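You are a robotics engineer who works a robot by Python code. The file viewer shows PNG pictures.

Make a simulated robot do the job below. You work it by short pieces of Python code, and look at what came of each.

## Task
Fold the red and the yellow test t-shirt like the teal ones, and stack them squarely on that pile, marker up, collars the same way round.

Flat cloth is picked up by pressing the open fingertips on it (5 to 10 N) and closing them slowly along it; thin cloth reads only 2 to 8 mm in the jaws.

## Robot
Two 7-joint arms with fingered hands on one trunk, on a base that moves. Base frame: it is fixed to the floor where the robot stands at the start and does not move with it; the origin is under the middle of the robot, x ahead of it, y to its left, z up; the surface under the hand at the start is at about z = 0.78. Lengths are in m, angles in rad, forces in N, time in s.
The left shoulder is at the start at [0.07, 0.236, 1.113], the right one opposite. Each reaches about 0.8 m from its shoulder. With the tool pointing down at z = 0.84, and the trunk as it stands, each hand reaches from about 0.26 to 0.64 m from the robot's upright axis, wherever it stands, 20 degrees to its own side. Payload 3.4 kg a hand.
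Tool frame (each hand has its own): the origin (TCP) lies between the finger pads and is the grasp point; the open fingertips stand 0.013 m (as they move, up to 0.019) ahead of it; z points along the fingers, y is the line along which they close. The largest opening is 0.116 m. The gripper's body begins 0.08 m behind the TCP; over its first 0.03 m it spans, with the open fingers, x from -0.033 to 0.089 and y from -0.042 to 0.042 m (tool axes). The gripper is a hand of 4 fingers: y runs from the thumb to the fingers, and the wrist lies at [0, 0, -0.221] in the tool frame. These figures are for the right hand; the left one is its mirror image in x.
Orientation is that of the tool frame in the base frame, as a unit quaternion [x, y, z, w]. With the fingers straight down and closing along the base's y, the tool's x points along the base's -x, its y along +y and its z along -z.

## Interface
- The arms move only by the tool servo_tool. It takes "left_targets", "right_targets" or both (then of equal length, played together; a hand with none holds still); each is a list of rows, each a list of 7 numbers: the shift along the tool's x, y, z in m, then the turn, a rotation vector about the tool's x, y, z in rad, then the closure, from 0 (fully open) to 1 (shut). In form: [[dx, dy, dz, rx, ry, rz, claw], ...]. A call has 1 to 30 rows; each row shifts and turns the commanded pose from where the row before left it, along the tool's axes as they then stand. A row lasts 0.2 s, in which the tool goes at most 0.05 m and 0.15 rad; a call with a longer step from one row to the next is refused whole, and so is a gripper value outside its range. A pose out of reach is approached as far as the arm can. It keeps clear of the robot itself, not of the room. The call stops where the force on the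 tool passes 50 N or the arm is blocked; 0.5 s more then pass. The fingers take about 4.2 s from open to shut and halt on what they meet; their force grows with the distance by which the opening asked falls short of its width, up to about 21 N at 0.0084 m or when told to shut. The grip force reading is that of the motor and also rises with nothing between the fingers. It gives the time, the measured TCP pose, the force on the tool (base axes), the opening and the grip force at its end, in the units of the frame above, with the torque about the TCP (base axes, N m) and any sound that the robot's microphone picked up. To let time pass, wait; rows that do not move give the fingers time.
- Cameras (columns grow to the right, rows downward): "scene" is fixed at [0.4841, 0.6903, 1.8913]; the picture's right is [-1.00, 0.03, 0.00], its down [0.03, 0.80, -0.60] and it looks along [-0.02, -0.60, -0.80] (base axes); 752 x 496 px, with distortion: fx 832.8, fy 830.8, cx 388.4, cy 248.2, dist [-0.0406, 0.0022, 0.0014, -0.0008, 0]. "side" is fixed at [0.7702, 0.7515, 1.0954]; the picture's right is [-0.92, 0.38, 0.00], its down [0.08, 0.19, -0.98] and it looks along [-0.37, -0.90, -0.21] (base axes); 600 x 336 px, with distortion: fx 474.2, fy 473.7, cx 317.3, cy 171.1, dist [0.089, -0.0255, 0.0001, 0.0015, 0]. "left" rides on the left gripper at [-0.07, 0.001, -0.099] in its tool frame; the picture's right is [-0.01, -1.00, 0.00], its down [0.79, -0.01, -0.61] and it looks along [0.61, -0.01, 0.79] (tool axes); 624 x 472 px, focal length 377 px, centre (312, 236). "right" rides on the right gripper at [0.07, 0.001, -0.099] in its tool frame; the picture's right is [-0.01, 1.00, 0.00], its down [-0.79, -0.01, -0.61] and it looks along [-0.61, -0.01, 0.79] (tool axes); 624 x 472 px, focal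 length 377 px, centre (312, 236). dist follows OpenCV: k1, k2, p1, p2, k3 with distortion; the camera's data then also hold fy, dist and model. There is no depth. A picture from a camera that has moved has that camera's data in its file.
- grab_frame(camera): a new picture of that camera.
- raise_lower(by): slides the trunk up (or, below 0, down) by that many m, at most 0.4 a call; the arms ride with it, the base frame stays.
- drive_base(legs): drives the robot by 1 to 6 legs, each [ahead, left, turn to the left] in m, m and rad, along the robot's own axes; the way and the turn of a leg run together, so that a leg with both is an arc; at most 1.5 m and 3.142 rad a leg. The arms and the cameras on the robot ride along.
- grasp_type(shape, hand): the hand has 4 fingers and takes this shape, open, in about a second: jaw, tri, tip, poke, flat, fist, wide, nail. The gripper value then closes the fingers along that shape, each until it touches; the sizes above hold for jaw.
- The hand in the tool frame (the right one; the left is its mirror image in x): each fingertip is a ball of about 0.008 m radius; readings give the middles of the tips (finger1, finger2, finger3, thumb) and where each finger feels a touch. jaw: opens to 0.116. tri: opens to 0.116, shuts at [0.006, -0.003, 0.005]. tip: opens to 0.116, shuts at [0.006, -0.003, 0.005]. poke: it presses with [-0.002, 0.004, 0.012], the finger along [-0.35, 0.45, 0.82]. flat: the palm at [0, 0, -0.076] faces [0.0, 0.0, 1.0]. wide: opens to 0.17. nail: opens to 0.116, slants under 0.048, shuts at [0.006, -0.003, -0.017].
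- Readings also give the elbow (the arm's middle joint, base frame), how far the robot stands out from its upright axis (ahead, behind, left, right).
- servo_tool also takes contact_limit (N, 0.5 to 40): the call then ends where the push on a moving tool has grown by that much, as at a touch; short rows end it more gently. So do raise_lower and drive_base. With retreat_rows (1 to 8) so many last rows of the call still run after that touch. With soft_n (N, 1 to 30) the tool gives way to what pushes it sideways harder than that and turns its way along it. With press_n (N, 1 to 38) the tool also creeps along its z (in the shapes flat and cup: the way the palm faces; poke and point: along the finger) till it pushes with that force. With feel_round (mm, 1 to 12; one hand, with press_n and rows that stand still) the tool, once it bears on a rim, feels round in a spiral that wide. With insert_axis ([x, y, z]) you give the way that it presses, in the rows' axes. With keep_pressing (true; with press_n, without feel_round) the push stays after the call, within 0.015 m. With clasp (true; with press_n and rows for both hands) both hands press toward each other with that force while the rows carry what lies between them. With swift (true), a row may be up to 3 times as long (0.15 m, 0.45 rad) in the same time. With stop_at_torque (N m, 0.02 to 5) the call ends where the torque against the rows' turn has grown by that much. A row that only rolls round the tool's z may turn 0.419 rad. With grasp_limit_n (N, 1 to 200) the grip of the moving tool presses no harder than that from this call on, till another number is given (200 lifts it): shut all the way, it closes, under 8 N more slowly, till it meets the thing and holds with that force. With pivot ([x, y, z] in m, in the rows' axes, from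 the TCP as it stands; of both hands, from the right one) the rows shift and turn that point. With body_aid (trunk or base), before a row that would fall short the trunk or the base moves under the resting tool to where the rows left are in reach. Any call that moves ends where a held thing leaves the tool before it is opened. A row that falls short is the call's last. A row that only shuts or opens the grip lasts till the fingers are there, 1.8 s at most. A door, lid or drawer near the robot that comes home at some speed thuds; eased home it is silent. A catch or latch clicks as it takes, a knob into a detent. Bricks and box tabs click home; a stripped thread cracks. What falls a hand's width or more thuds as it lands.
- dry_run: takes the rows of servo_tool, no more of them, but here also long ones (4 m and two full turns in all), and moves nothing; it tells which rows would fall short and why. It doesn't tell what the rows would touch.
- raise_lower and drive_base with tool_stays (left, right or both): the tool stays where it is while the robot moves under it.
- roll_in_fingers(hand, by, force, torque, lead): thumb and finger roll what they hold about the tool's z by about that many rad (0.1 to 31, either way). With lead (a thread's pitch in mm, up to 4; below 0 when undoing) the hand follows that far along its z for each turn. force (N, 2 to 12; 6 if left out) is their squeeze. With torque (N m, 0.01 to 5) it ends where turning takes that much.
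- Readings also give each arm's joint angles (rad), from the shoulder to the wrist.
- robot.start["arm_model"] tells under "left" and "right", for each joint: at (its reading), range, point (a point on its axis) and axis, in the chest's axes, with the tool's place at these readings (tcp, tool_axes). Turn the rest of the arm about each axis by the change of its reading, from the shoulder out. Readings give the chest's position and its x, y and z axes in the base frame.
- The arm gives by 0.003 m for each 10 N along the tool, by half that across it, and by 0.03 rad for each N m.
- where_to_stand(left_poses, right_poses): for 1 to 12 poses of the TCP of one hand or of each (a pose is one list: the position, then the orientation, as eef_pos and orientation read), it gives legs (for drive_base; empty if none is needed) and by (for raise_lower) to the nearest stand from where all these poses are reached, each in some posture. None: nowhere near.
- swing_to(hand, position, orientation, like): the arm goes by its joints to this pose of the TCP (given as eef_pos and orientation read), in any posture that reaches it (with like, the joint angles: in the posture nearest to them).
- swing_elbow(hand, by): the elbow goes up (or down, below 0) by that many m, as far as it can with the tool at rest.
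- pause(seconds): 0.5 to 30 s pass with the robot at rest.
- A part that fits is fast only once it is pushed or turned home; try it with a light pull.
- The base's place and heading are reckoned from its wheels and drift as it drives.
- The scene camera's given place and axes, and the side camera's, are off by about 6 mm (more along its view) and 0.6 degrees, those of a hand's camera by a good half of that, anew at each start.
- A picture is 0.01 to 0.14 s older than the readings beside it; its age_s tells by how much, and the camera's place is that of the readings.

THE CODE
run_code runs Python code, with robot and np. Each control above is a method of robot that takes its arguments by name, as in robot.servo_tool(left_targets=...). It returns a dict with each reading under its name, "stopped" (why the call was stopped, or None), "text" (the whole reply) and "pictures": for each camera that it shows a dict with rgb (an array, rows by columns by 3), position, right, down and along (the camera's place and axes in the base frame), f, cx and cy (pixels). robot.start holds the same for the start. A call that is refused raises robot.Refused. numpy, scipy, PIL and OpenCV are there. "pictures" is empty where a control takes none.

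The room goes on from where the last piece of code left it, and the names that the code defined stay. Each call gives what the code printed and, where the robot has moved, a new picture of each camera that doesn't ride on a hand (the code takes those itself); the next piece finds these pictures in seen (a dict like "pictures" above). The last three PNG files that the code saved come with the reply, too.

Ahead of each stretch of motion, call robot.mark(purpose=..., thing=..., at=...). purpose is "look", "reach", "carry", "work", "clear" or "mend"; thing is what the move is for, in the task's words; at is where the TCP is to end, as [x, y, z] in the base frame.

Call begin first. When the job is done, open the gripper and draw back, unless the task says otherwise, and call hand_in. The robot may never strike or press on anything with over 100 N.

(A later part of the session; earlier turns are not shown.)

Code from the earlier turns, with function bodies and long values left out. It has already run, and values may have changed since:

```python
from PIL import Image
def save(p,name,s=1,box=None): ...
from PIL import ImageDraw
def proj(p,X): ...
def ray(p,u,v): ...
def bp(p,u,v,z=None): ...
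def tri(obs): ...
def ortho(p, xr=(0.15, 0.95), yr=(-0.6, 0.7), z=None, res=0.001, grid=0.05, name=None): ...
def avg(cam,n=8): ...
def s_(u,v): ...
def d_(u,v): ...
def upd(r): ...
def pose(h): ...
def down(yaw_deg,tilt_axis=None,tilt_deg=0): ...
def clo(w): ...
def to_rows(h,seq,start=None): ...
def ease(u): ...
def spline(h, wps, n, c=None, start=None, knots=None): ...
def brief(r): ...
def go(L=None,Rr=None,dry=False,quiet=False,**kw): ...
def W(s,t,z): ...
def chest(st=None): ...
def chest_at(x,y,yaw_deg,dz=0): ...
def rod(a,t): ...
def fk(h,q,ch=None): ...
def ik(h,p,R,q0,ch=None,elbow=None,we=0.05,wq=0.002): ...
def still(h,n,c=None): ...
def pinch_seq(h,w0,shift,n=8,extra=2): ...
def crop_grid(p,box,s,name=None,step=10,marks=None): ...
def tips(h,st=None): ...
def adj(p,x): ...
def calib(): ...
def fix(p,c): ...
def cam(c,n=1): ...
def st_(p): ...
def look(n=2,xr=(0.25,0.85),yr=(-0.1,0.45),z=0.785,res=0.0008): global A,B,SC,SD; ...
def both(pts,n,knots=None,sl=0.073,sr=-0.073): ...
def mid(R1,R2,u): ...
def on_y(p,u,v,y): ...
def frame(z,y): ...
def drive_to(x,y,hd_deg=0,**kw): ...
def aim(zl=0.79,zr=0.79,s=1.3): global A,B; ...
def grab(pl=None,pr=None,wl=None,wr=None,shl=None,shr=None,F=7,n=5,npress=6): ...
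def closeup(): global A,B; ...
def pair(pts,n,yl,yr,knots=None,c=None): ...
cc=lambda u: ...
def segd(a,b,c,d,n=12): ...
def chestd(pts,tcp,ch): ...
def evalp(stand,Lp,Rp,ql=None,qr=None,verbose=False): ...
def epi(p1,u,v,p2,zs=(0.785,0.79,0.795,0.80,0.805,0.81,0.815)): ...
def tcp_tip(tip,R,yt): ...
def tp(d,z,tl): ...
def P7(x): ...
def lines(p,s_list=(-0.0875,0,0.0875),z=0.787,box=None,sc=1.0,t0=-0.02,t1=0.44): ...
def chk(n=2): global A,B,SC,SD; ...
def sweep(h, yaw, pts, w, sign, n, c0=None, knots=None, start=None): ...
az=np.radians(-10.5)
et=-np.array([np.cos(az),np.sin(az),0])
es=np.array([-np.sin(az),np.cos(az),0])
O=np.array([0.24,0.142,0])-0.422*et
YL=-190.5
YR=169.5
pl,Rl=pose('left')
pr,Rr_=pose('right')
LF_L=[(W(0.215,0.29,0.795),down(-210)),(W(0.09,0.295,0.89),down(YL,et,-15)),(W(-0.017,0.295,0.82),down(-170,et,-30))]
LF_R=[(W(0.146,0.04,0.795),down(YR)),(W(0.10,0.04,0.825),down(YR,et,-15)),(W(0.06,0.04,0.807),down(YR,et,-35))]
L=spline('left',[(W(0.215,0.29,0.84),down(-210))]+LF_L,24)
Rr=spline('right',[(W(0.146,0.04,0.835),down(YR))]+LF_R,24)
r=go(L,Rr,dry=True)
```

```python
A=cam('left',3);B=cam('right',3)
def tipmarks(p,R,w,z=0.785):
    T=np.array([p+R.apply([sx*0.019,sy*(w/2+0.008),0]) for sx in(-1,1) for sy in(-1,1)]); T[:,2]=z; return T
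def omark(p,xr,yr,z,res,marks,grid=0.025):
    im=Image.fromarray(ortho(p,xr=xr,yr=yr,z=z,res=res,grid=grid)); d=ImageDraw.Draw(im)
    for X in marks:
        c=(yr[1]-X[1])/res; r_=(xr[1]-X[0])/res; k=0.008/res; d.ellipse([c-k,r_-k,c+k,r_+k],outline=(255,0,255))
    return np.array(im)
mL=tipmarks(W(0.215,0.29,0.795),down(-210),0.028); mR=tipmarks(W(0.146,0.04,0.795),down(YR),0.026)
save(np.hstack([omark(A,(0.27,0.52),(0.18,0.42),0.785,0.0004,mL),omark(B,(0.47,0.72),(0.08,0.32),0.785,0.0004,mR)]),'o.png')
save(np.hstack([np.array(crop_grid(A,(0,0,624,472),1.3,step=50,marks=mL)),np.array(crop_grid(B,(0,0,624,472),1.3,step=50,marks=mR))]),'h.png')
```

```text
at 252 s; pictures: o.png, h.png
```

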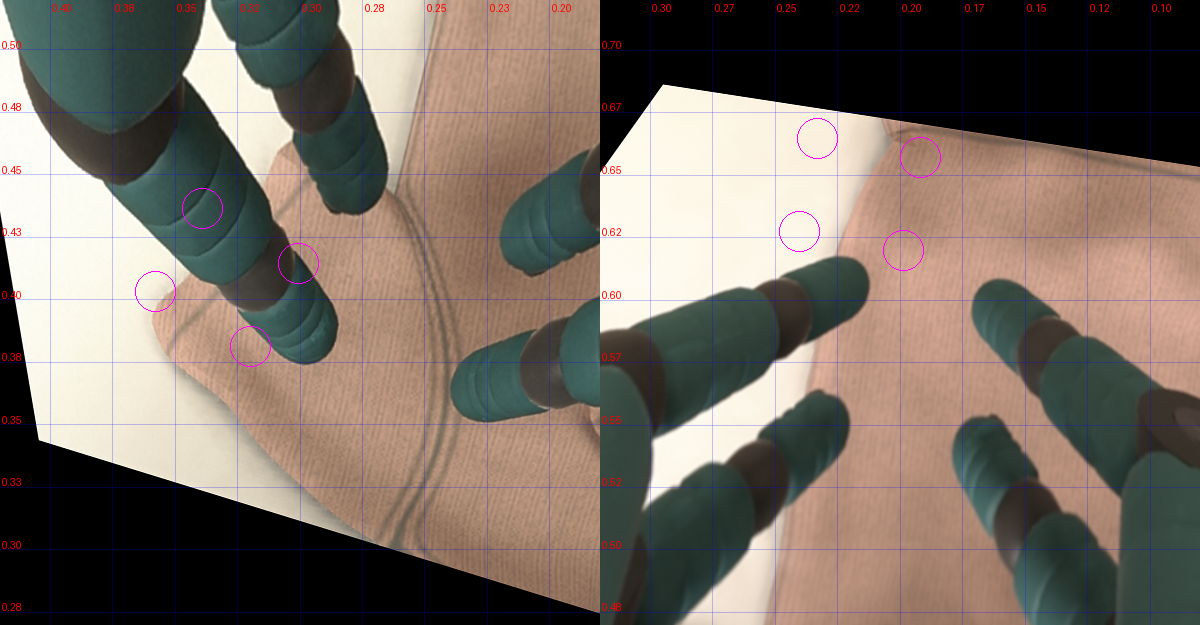

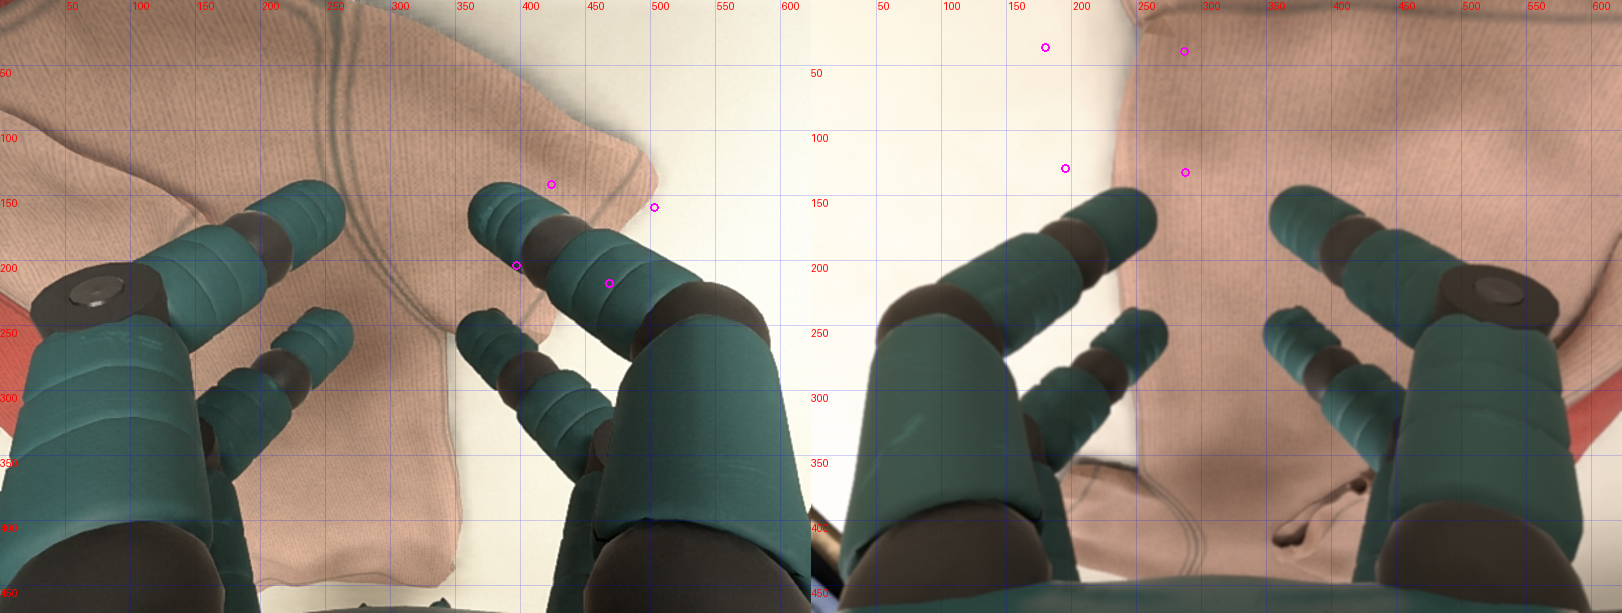

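```python
pl=W(0.214,0.29,0.802); Rl=down(-211); pr=np.array([0.637,0.207,0.802]); Rr_=down(161)
L=spline('left',[(pl+[-0.005,-0.008,0.03],Rl),(pl,Rl)],8,c=clo(0.028),knots=[0,0.6,1])
Rr=spline('right',[(pr+[-0.003,-0.003,0.028],Rr_),(pr,Rr_)],8,c=clo(0.026),knots=[0,0.6,1])
r=go(L,Rr,quiet=True)
r=go(still('left',6),still('right',6),press_n=6.5,quiet=True); print(r['left_eef_pos'],r['left_force'],r['right_eef_pos'],r['right_force'])
ul=Rl.apply([0,1,0]); ul*=-np.sign(ul@es); ur=Rr_.apply([0,1,0]); ur*=-np.sign(ur@es)
r=go(pinch_seq('left',0.028,ul*0.013,n=7),pinch_seq('right',0.026,ur*0.012,n=7),press_n=6.5)
print(r['left_fingertips'],r['right_fingertips'])
closeup()
```

```text
[0.4087, 0.329, 0.7958] [-1.2, -0.8, 2.2] [0.6371, 0.2075, 0.7953] [0.1, -0.7, 5.0]
t 257.2 stopped: None base [0.1104, -0.0002, 0.64] chest z 1.2731
  left [0.4025, 0.3182, 0.7923] F [0.3, 0.2, 6.3] w 0.0133 g 20.7 q [1.08, 0.426, -1.751, 1.461, 1.131, -1.161, -1.585] elb [0.15, 0.432, 1.146]
  right [0.633, 0.1973, 0.7923] F [0.5, 2.0, 6.2] w 0.0137 g 20.7 q [1.22, 0.305, -1.899, 0.909, -1.581, 1.025, 0.068] elb [0.537, -0.048, 1.172]
  | left joints allow a turn about the tool's z of: [1.396, -5.411]
  | right joints allow a turn about the tool's z of: [2.967, -2.967]
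[[-0.0187, 0.005, 0.0012], [0.019, 0.0081, 0.0023], [0.0191, -0.0075, 0.0023], [-0.0184, -0.0093, 0.0019]] [[0.018, 0.0054, 0.0006], [-0.0197, 0.0065, 0.0013], [-0.0189, -0.0081, 0.0014], [0.018, -0.0097, 0.0017]]
at 257 s; pictures: scene, side, h.png
```

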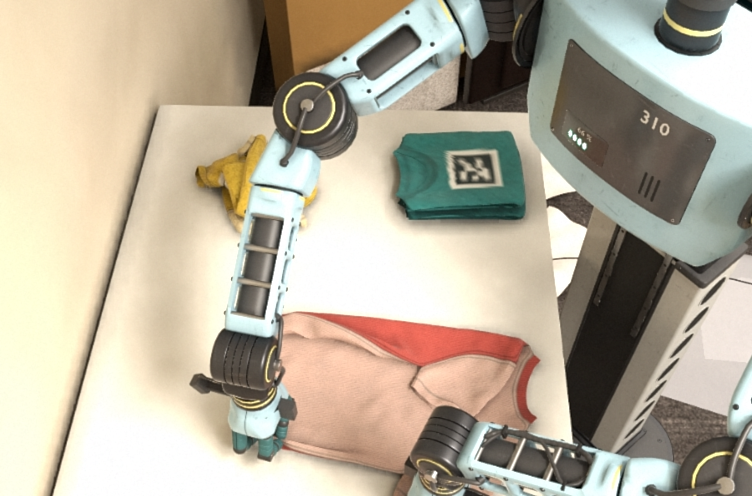

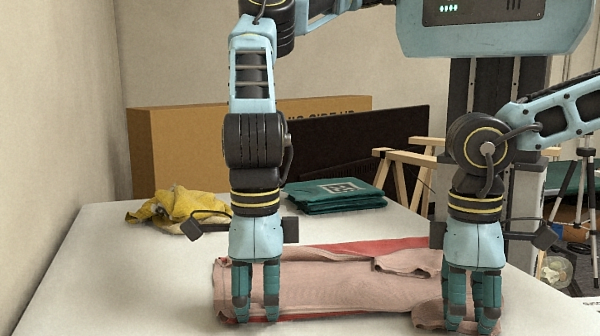

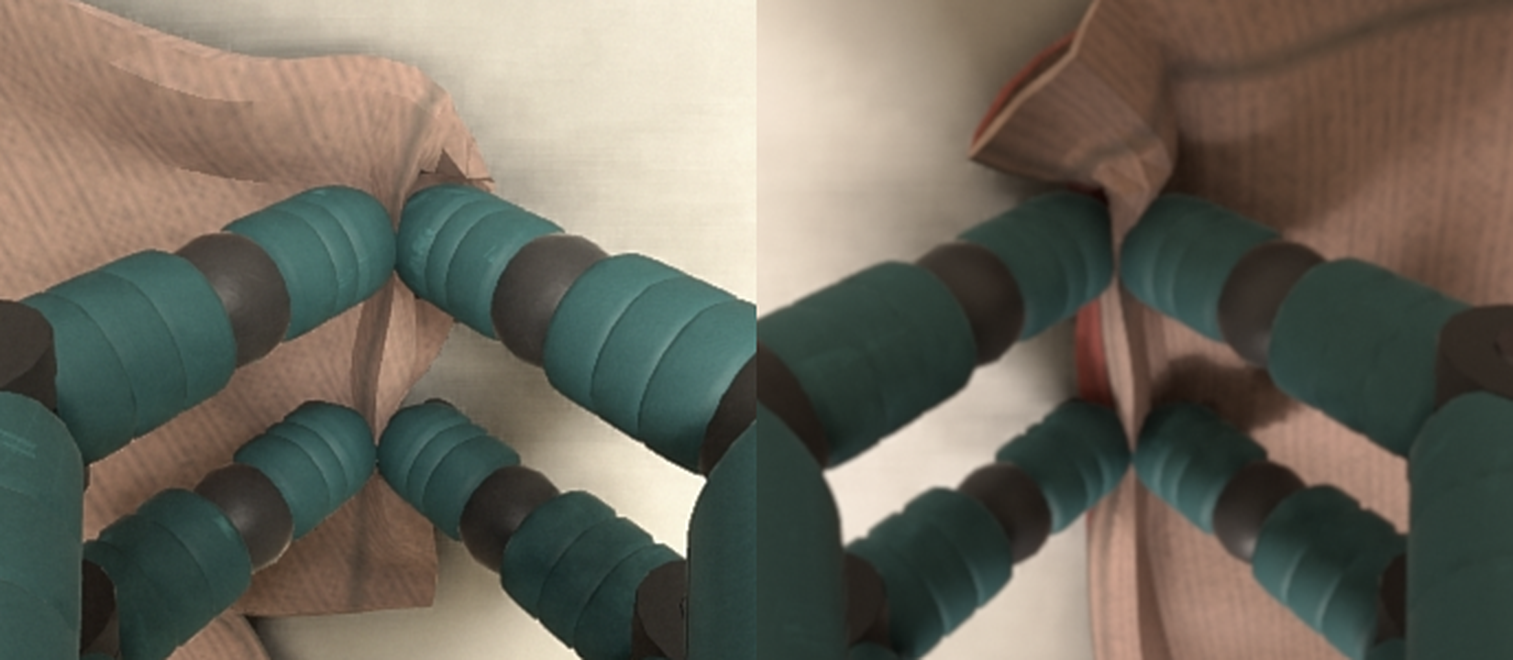

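```python
robot.mark(purpose="work",thing="red t-shirt, fold left side in",at=list(W(-0.017,0.295,0.82)))
print(st_(pose('left')[0]),st_(pose('right')[0]))
L=spline('left',[(W(0.185,0.295,0.835),down(-208,et,-3))],4)
Rr=spline('right',[(W(0.121,0.041,0.807),down(162,et,-3))],4)
r=go(L,Rr)
closeup()
```

```text
[0.2029 0.2943 0.7923] [0.126  0.0457 0.7923]
t 258.6 stopped: None base [0.1103, -0.0002, 0.64] chest z 1.2729
  left [0.3984, 0.3007, 0.8334] F [-0.4, -0.2, 0.3] w 0.0129 g 21.0 q [1.136, 0.447, -1.738, 1.637, 1.087, -1.288, -1.403] elb [0.151, 0.439, 1.16]
  right [0.6368, 0.1907, 0.8048] F [-0.2, 0.5, -0.3] w 0.0133 g 20.6 q [1.26, 0.408, -1.906, 1.07, -1.621, 0.979, 0.11] elb [0.551, -0.072, 1.184]
  | left joints allow a turn about the tool's z of: [1.571, -5.236]
  | right joints allow a turn about the tool's z of: [2.793, -2.967]
at 259 s; pictures: scene, side, h.png
```

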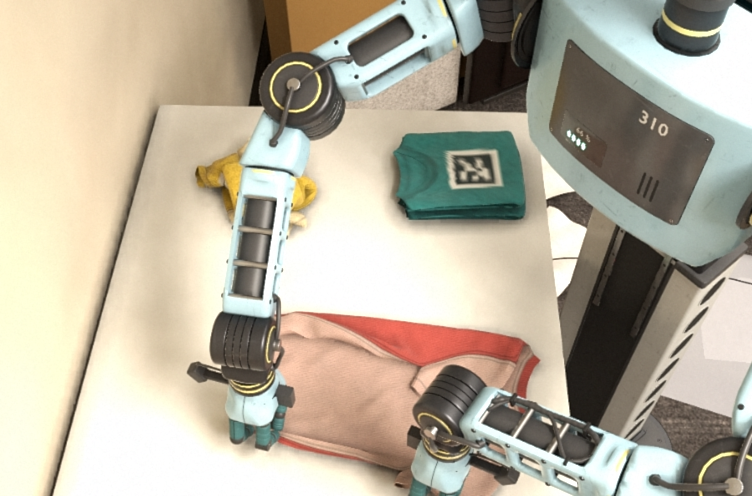

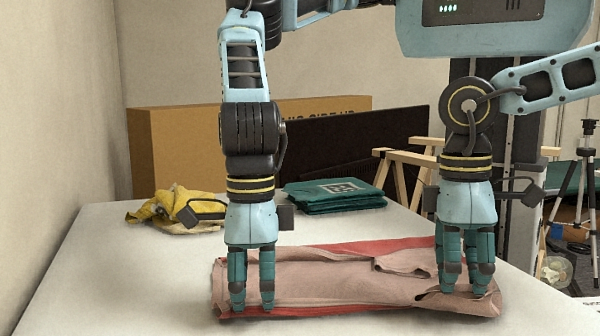

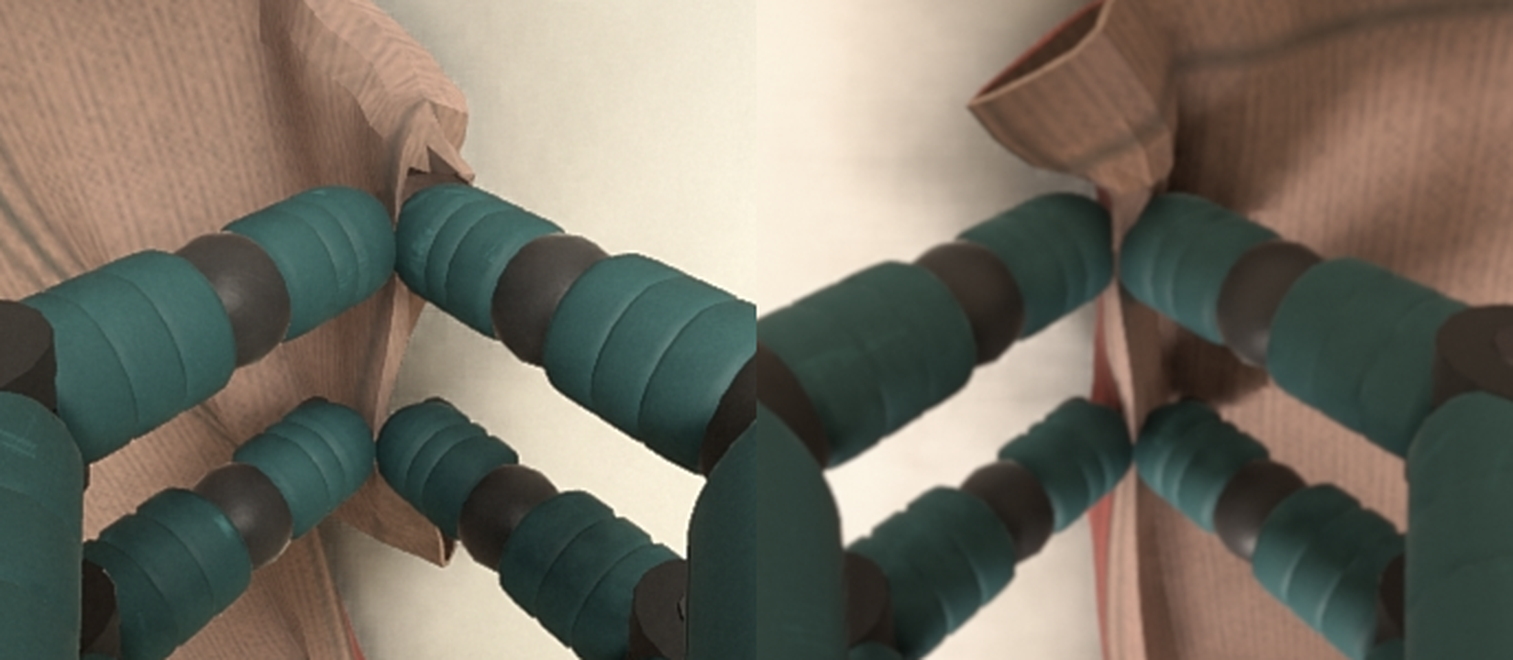

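```python
kn=[0,0.36,0.7,1]
L=spline('left',[(W(0.098,0.297,0.888),down(-194,et,-13)),(W(0.022,0.296,0.862),down(-180,et,-24)),(W(-0.016,0.295,0.822),down(-172,et,-32))],13,knots=kn)
Rr=spline('right',[(W(0.098,0.041,0.824),down(166,et,-14)),(W(0.072,0.041,0.820),down(171,et,-27)),(W(0.056,0.041,0.808),down(174,et,-37))],13,knots=kn)
r=go(L,Rr)
chk(2)
```

```text
t 262.5 stopped: None base [0.1103, -0.0002, 0.64] chest z 1.2723
  left [0.3626, 0.1027, 0.8219] F [0.6, -0.1, 1.9] w 0.0125 g 20.9 q [0.883, -0.278, -1.984, 1.419, 0.675, -1.82, -0.154] elb [0.233, 0.259, 1.101]
  right [0.6249, 0.1276, 0.8079] F [1.9, 2.0, 0.2] w 0.0125 g 20.8 q [1.098, 0.977, -1.895, 1.635, -2.192, 0.262, 0.223] elb [0.552, -0.23, 1.184]
  | left joints allow a turn about the tool's z of: [0.524, -1.047]
  | right joints allow a turn about the tool's z of: [4.189, -4.014]
at 263 s; pictures: scene, side, h.png, o.png
```

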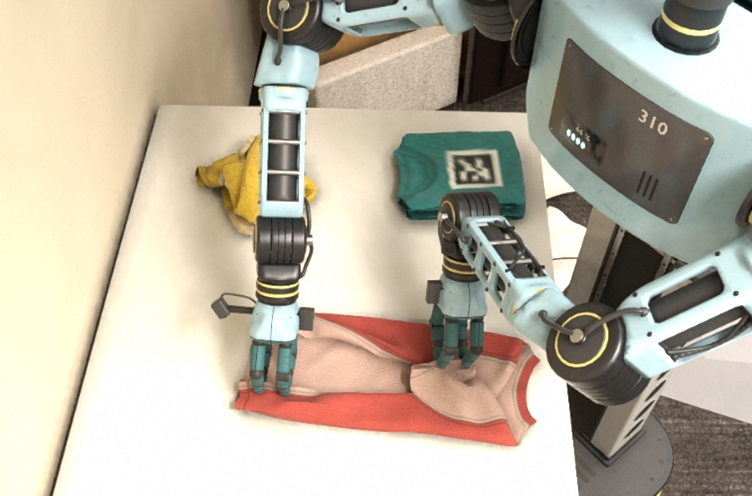

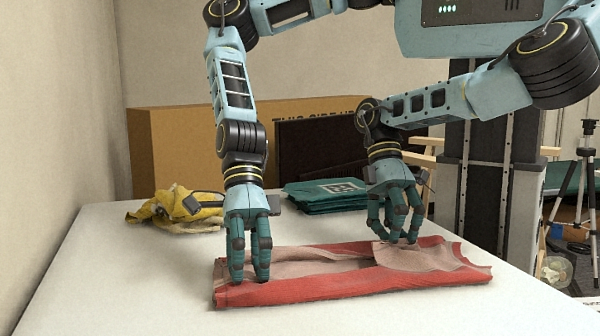

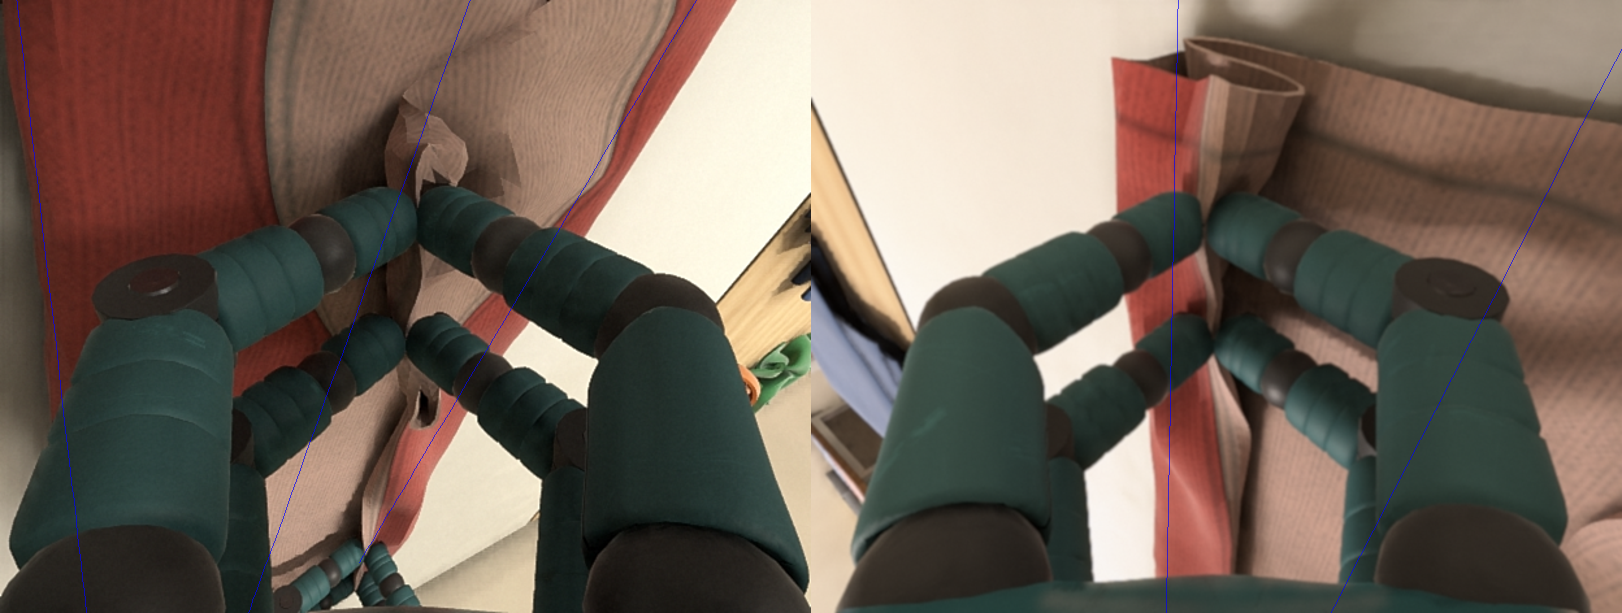

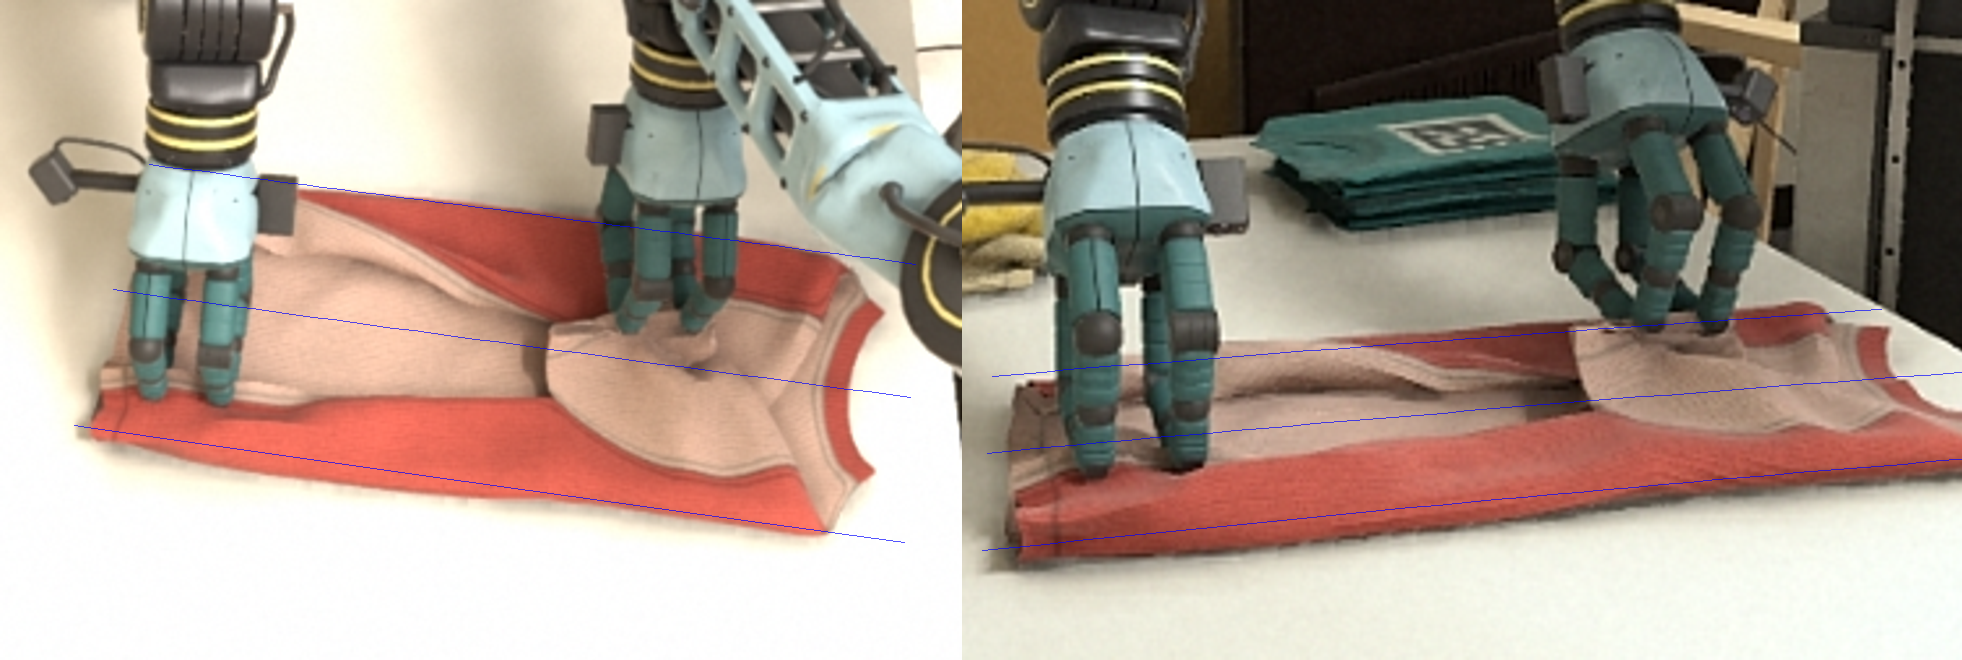

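```python
RL=down(-172,et,-32);RR=down(174,et,-40)
pl=W(-0.021,0.295,0.814);pr=W(0.036,0.041,0.803)
L=spline('left',[(pl,RL)],4); Rr=spline('right',[(pr,RR)],4)
robot.mark(purpose="work",thing="red t-shirt, lay the left flap down",at=list(pl))
r=go(L,Rr,quiet=True)
robot.mark(purpose="clear",thing="red t-shirt",at=list(W(-0.04,0.295,0.86)))
L=[(pl+[0,0,0.002],RL,clo(0.008)),(pl+[0,0,0.004],RL,clo(0.016)),(pl-es*0.004+[0,0,0.006],RL,clo(0.022))]
Rr=[(pr+[0,0,0.002],RR,clo(0.008)),(pr+[0,0,0.004],RR,clo(0.016)),(pr-es*0.004+[0,0,0.006],RR,clo(0.022))]
L+=spline('left',[(pl-es*0.016+[0,0,0.016],down(-174,et,-24)),(pl-es*0.015+[0,0,0.05],down(-180,et,-8))],6,start=L[-1][:2],c=clo(0.025))
Rr+=spline('right',[(pr-es*0.016+[0,0,0.014],down(174,et,-32)),(pr-es*0.025+[0,0,0.05],down(172,et,-12))],6,start=Rr[-1][:2],c=clo(0.025))
r=go(L,Rr)
chk(3)
```

```text
t 264.4 stopped: None base [0.1103, -0.0002, 0.64] chest z 1.2723
  left [0.3614, 0.1008, 0.8182] F [0.2, -0.6, 2.4] w 0.0105 g 10.2 q [0.871, -0.29, -1.995, 1.396, 0.672, -1.819, -0.152] elb [0.232, 0.255, 1.1]
  right [0.6213, 0.1083, 0.8047] F [2.1, 2.6, 0.3] w 0.0109 g 10.1 q [1.004, 1.049, -1.834, 1.665, -2.295, 0.187, 0.25] elb [0.542, -0.252, 1.18]
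  | left hand out of reach, approached as far as the arm can: row 1 (row 1: the arm would meet the robot's body; short by 0.003 m and 0.0 rad)
  | left joints allow a turn about the tool's z of: [0.349, -0.873]
  | right joints allow a turn about the tool's z of: [4.189, -3.84]
at 264 s; pictures: scene, side, h.png, o.png
```

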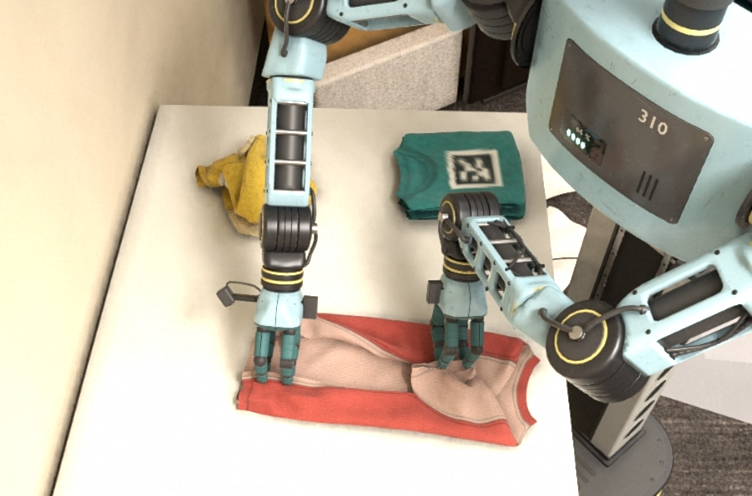

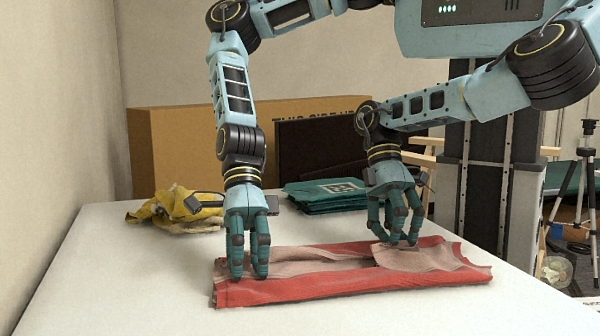

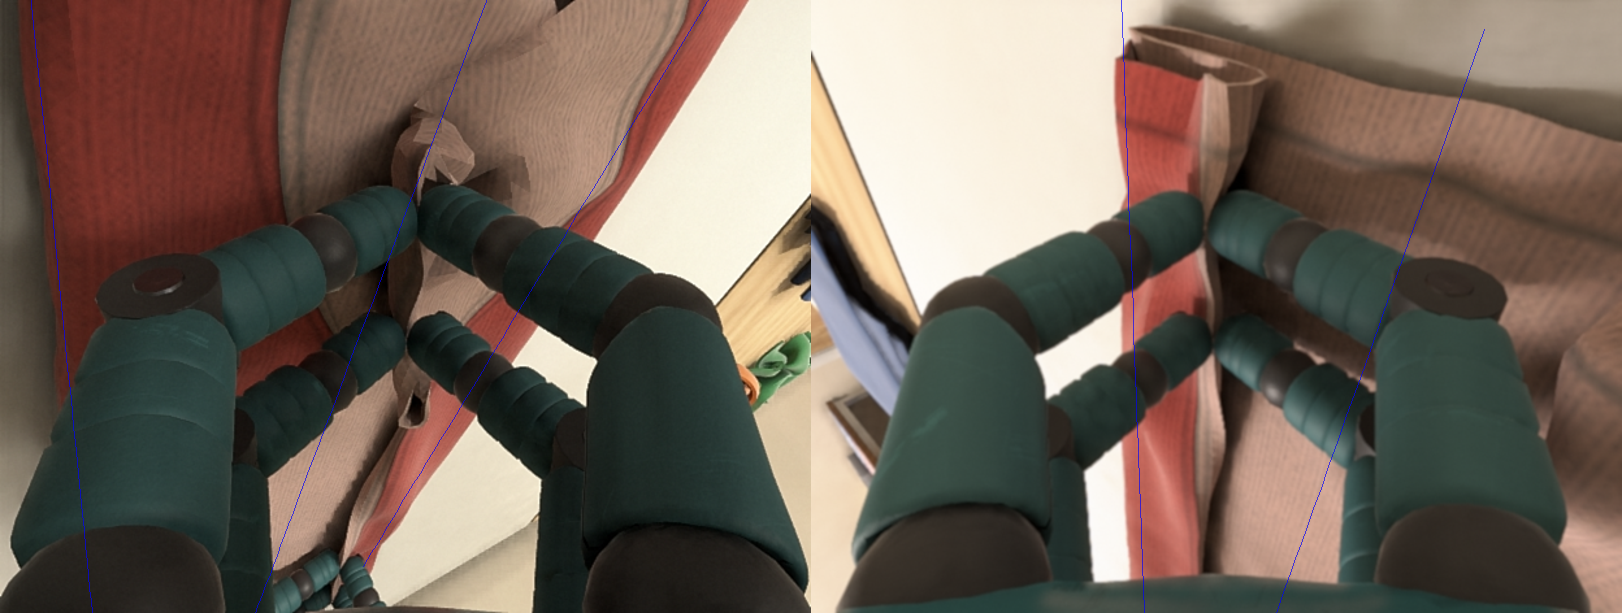

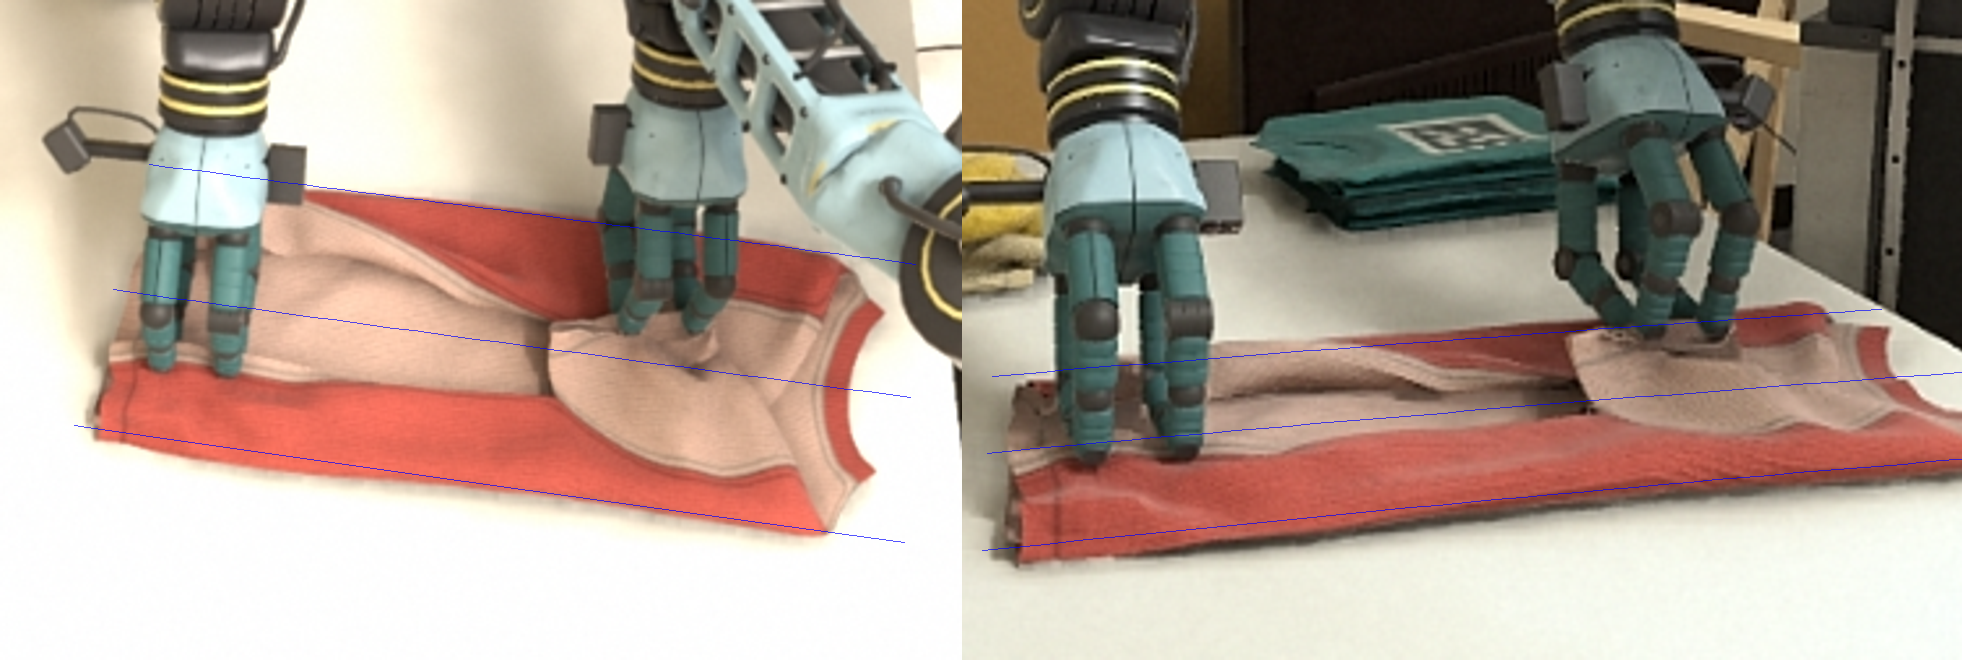

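```python
pl,RL=pose('left');pr,RR=pose('right')
L=[(pl+[0,0.001,0.001],down(-172,et,-31),clo(0.012)),(pl+[0,0.001,0.002],down(-173,et,-28),clo(0.018)),(pl+[0,0.0,0.003],down(-174,et,-24),clo(0.023))]
Rr=[(pr+[0,0,0.001],RR,clo(0.012)),(pr+[0,0,0.003],RR,clo(0.018)),(pr-es*0.004+[0,0,0.005],RR,clo(0.023))]
L+=spline('left',[(pl-es*0.012+[0,0,0.012],down(-176,et,-14)),(pl-es*0.005+[0,0,0.05],down(-184,et,0))],7,start=L[-1][:2],c=clo(0.025))
Rr+=spline('right',[(pr-es*0.016+[0,0,0.014],down(174,et,-30)),(pr-es*0.03+[0,0,0.05],down(170,et,-10))],7,start=Rr[-1][:2],c=clo(0.025))
r=go(L,Rr,dry=True)
r=go(L,Rr)
chk(3)
```

```text
left_targets n 10 max step 0.013 0.104
right_targets n 10 max step 0.012 0.119
every row is in reach
left fingertips at the last pose, as now bent (base frame): [[0.342, 0.092, 0.867], [0.379, 0.087, 0.866], [0.38, 0.103, 0.865], [0.343, 0.107, 0.866]]
right fingertips at the last pose, as now bent (base frame): [[0.633, 0.07, 0.851], [0.596, 0.075, 0.851], [0.599, 0.09, 0.854], [0.636, 0.084, 0.854]]
t 266.9 stopped: None base [0.1103, -0.0002, 0.64] chest z 1.2727
  left [0.361, 0.0966, 0.8685] F [-1.3, -1.1, 0.0] w 0.0246 g 0.0 q [0.977, 0.091, -1.702, 1.799, 0.948, -1.539, -0.524] elb [0.203, 0.358, 1.116]
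  right [0.6157, 0.0787, 0.8544] F [0.3, 0.8, -0.3] w 0.0246 g 0.0 q [1.396, 0.976, -1.99, 1.778, -1.85, 0.867, 0.164] elb [0.567, -0.22, 1.231]
  | left joints allow a turn about the tool's z of: [2.618, -4.189]
  | right joints allow a turn about the tool's z of: [2.793, -3.142]
at 267 s; pictures: scene, side, h.png, o.png
```

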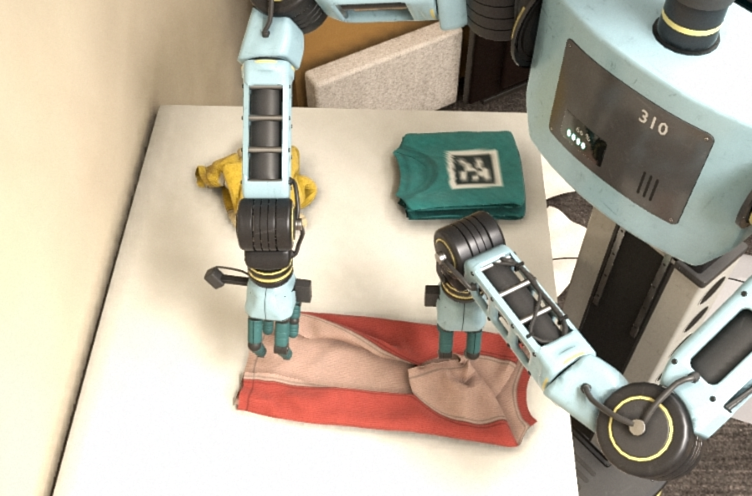

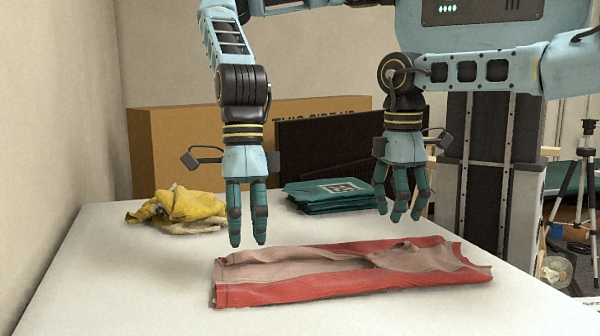

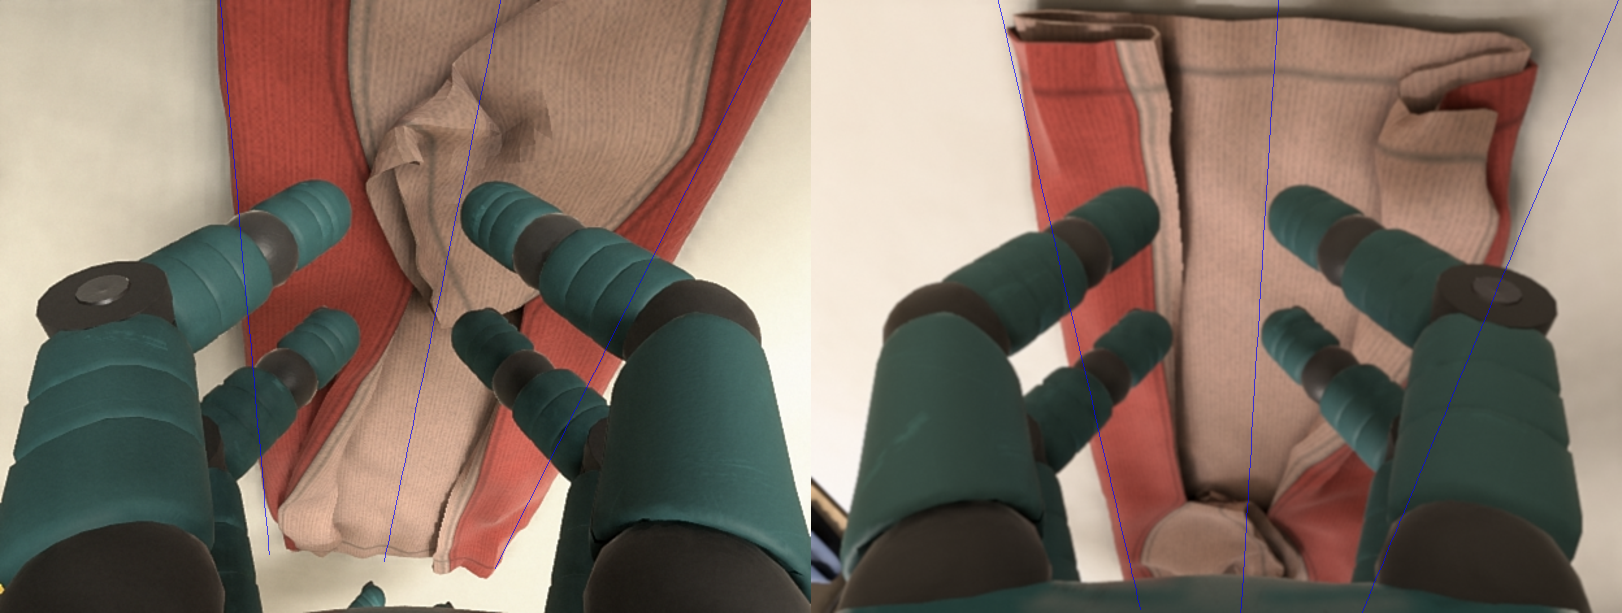

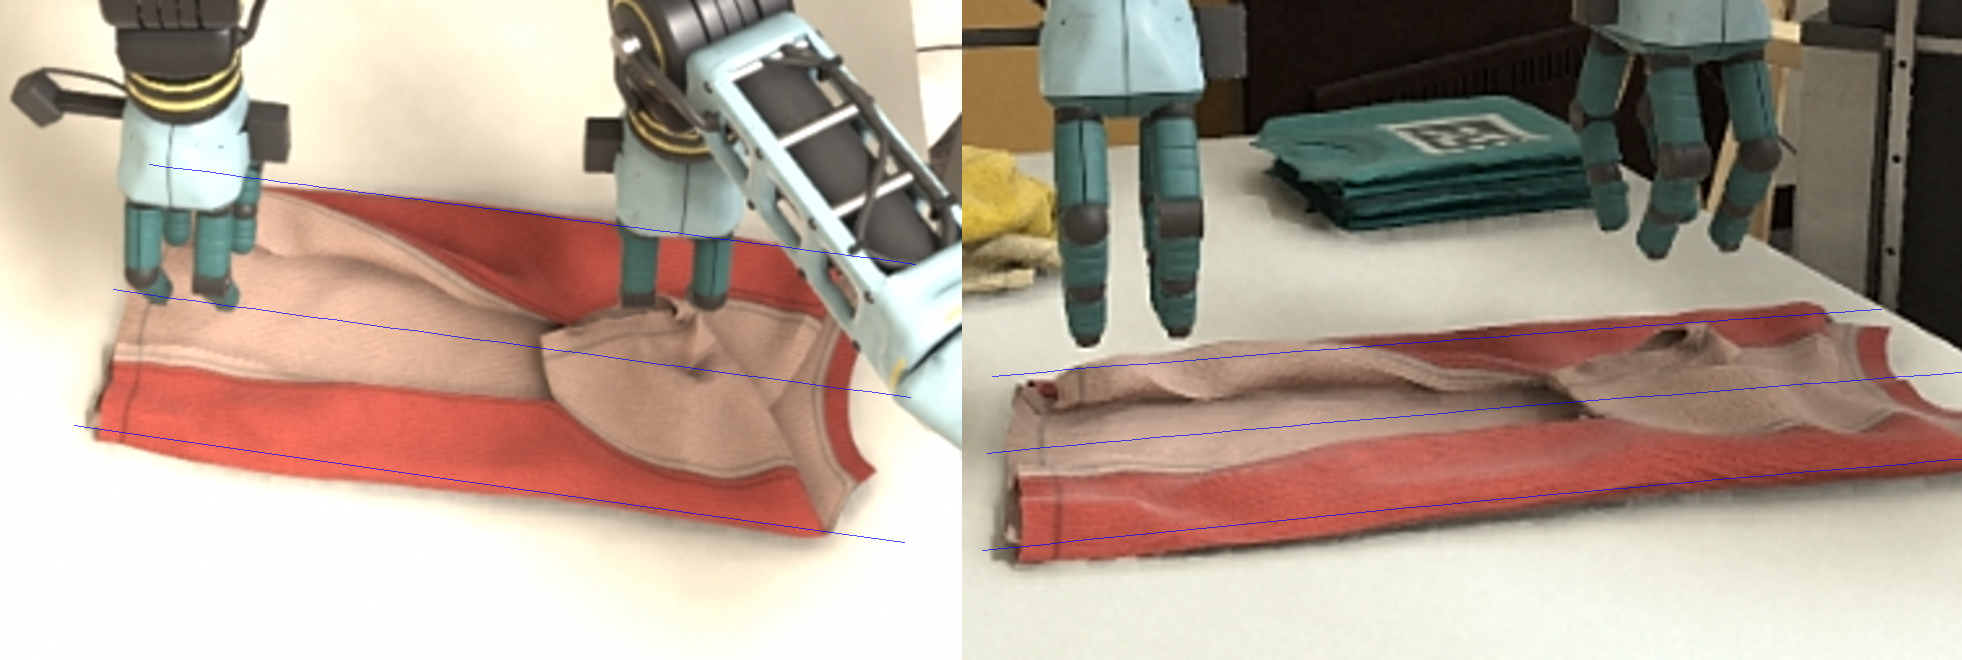

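```python
YL=-280.5;YR=79.5
HF_L=[(W(0.066,0.012,0.795),down(YL)),(W(0.066,0.11,0.925),down(YL,es,-10))]
HF_R=[(W(-0.05,0.022,0.795),down(YR)),(W(-0.05,0.11,0.925),down(YR,es,-10))]
print(down(YL,es,-35).apply([0,0,1]))
print(evalp((0.09,0.12,-5,0.16),HF_L,HF_R,ql=np.array([0.545,0.892,-1.456,2.098,0.658,-1.321,-1.841]),qr=np.array([1.199,0.586,-2.142,2.028,-2.269,1.084,1.71]),verbose=True))
HF_L=[(W(0.066,0.28,0.925),down(YL,es,-15)),(W(0.066,0.39,0.82),down(YL,es,-35)),(W(0.066,0.21,0.795),down(YL))]
HF_R=[(W(-0.05,0.28,0.925),down(YR,es,-15)),(W(-0.05,0.39,0.82),down(YR,es,-35)),(W(-0.05,0.21,0.795),down(YR))]
print(evalp((-0.077,0.151,-5,0.16),HF_L,HF_R,ql=np.array([0.545,0.892,-1.456,2.098,0.658,-1.321,-1.841]),qr=np.array([1.199,0.586,-2.142,2.028,-2.269,1.084,1.71]),verbose=True))
```

```text
[ 0.564  -0.1045 -0.8192]
[0.003 0.    0.142 0.172 0.116 0.249 0.648] [ 1.03 -0.19 -1.19  0.25  0.98 -1.17 -2.78] [ 1.12  0.01 -1.71  0.65 -1.75  1.13  0.8 ]
[0.    0.    0.197 0.212 0.116 1.754 1.744] [ 0.86  0.46 -1.16  1.75  0.81 -1.62 -2.13] [ 1.31  0.44 -1.69  1.74 -2.02  1.37  1.47]
[0.0033 0.0003 0.1419 0.1724 0.116  0.2486 1.7544 0.6476 1.7443]
[0.    0.    0.197 0.207 0.116 1.83  1.81 ] [ 0.94  0.52 -1.3   1.83  0.8  -1.52 -2.03] [ 1.46  0.42 -1.88  1.81 -2.03  1.26  1.61]
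[0.    0.    0.114 0.106 0.116 2.06  1.94 ] [ 0.58  0.67 -1.63  2.06 -0.06 -1.34 -1.59] [ 1.12  0.25 -2.17  1.94 -2.82  1.5   2.22]
[0.    0.    0.154 0.18  0.116 0.745 0.832] [ 0.88  0.03 -1.1   0.74  0.8  -1.33 -2.59] [ 1.04  0.1  -1.54  0.83 -1.96  1.2   0.89]
[0.0002 0.0002 0.1144 0.1063 0.116  0.7445 2.0598 0.8324 1.94  ]
at 267 s; pictures: none, as the robot has not moved
```

```python
robot.mark(purpose="reach",thing="red t-shirt, hem",at=list(W(0.01,0.012,0.80)))
r=drive_to(0.125,0.125,-6,tool_stays='both')
```

```text
t 273.6 stopped: None base [0.1223, 0.1172, -0.095] chest z 1.2726
  left [0.3615, 0.0969, 0.8682] F [-0.6, 0.5, 0.9] w 0.0246 g 0.0 q [0.819, 0.361, -1.628, 2.086, 0.794, -1.634, 0.178] elb [0.412, 0.399, 1.09]
  right [0.6163, 0.0807, 0.8548] F [0.3, -0.5, -0.5] w 0.0246 g 0.1 q [1.319, 0.19, -1.866, 1.204, -1.614, 1.004, -0.45] elb [0.427, -0.172, 1.196]
at 274 s; pictures: scene, side
```

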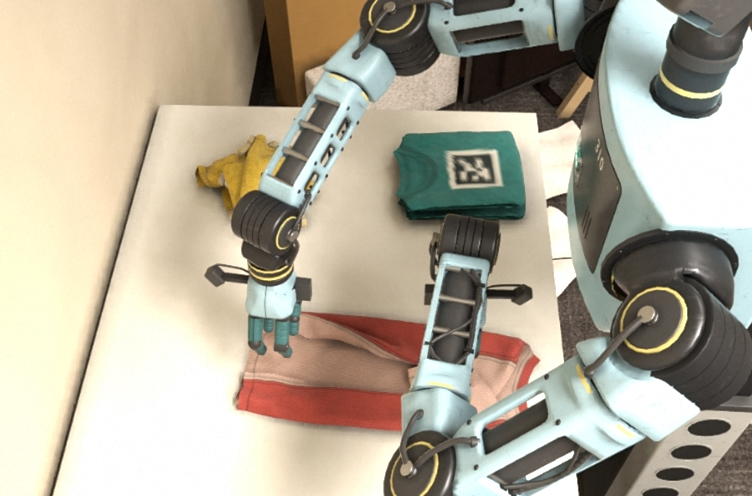

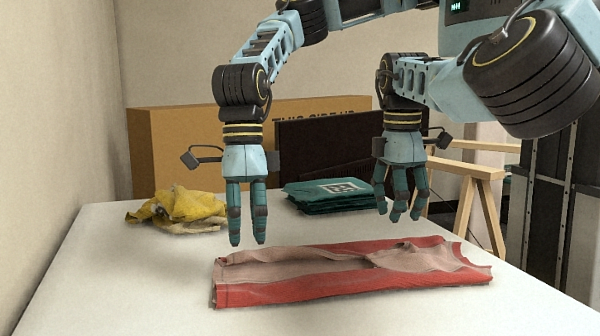

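```python
B=cam('right',3);SC=cam('scene',4)
pl=W(0.066,0.008,0.802);pr=W(-0.05,0.024,0.804)
mk=np.vstack([tipmarks(pl,down(YL),0.028),tipmarks(pr,down(YR),0.028)])
save(np.hstack([omark(B,(0.5,0.72),(-0.05,0.2),0.788,0.0003,mk),omark(SC,(0.5,0.72),(-0.05,0.2),0.788,0.0003,mk)]),'o.png')
L=spline('left',[(W(0.075,0.12,0.868),down(-240)),(pl+[0,0,0.04],down(YL))],16,c=clo(0.028))
Rr=spline('right',[(W(-0.04,0.04,0.853),down(120)),(pr+[0,0,0.038],down(YR))],16,c=clo(0.028))
r=go(L,Rr,dry=True)
```

```text
left_targets n 16 max step 0.031 0.167
right_targets n 16 max step 0.008 0.158
every row is in reach
left fingertips at the last pose, as now bent (base frame): [[0.642, 0.153, 0.837], [0.636, 0.115, 0.837], [0.676, 0.108, 0.837], [0.682, 0.145, 0.837]]
right fingertips at the last pose, as now bent (base frame): [[0.598, 0.004, 0.837], [0.605, 0.042, 0.837], [0.645, 0.034, 0.838], [0.639, -0.003, 0.837]]
at 274 s; pictures: scene, side, o.png
```

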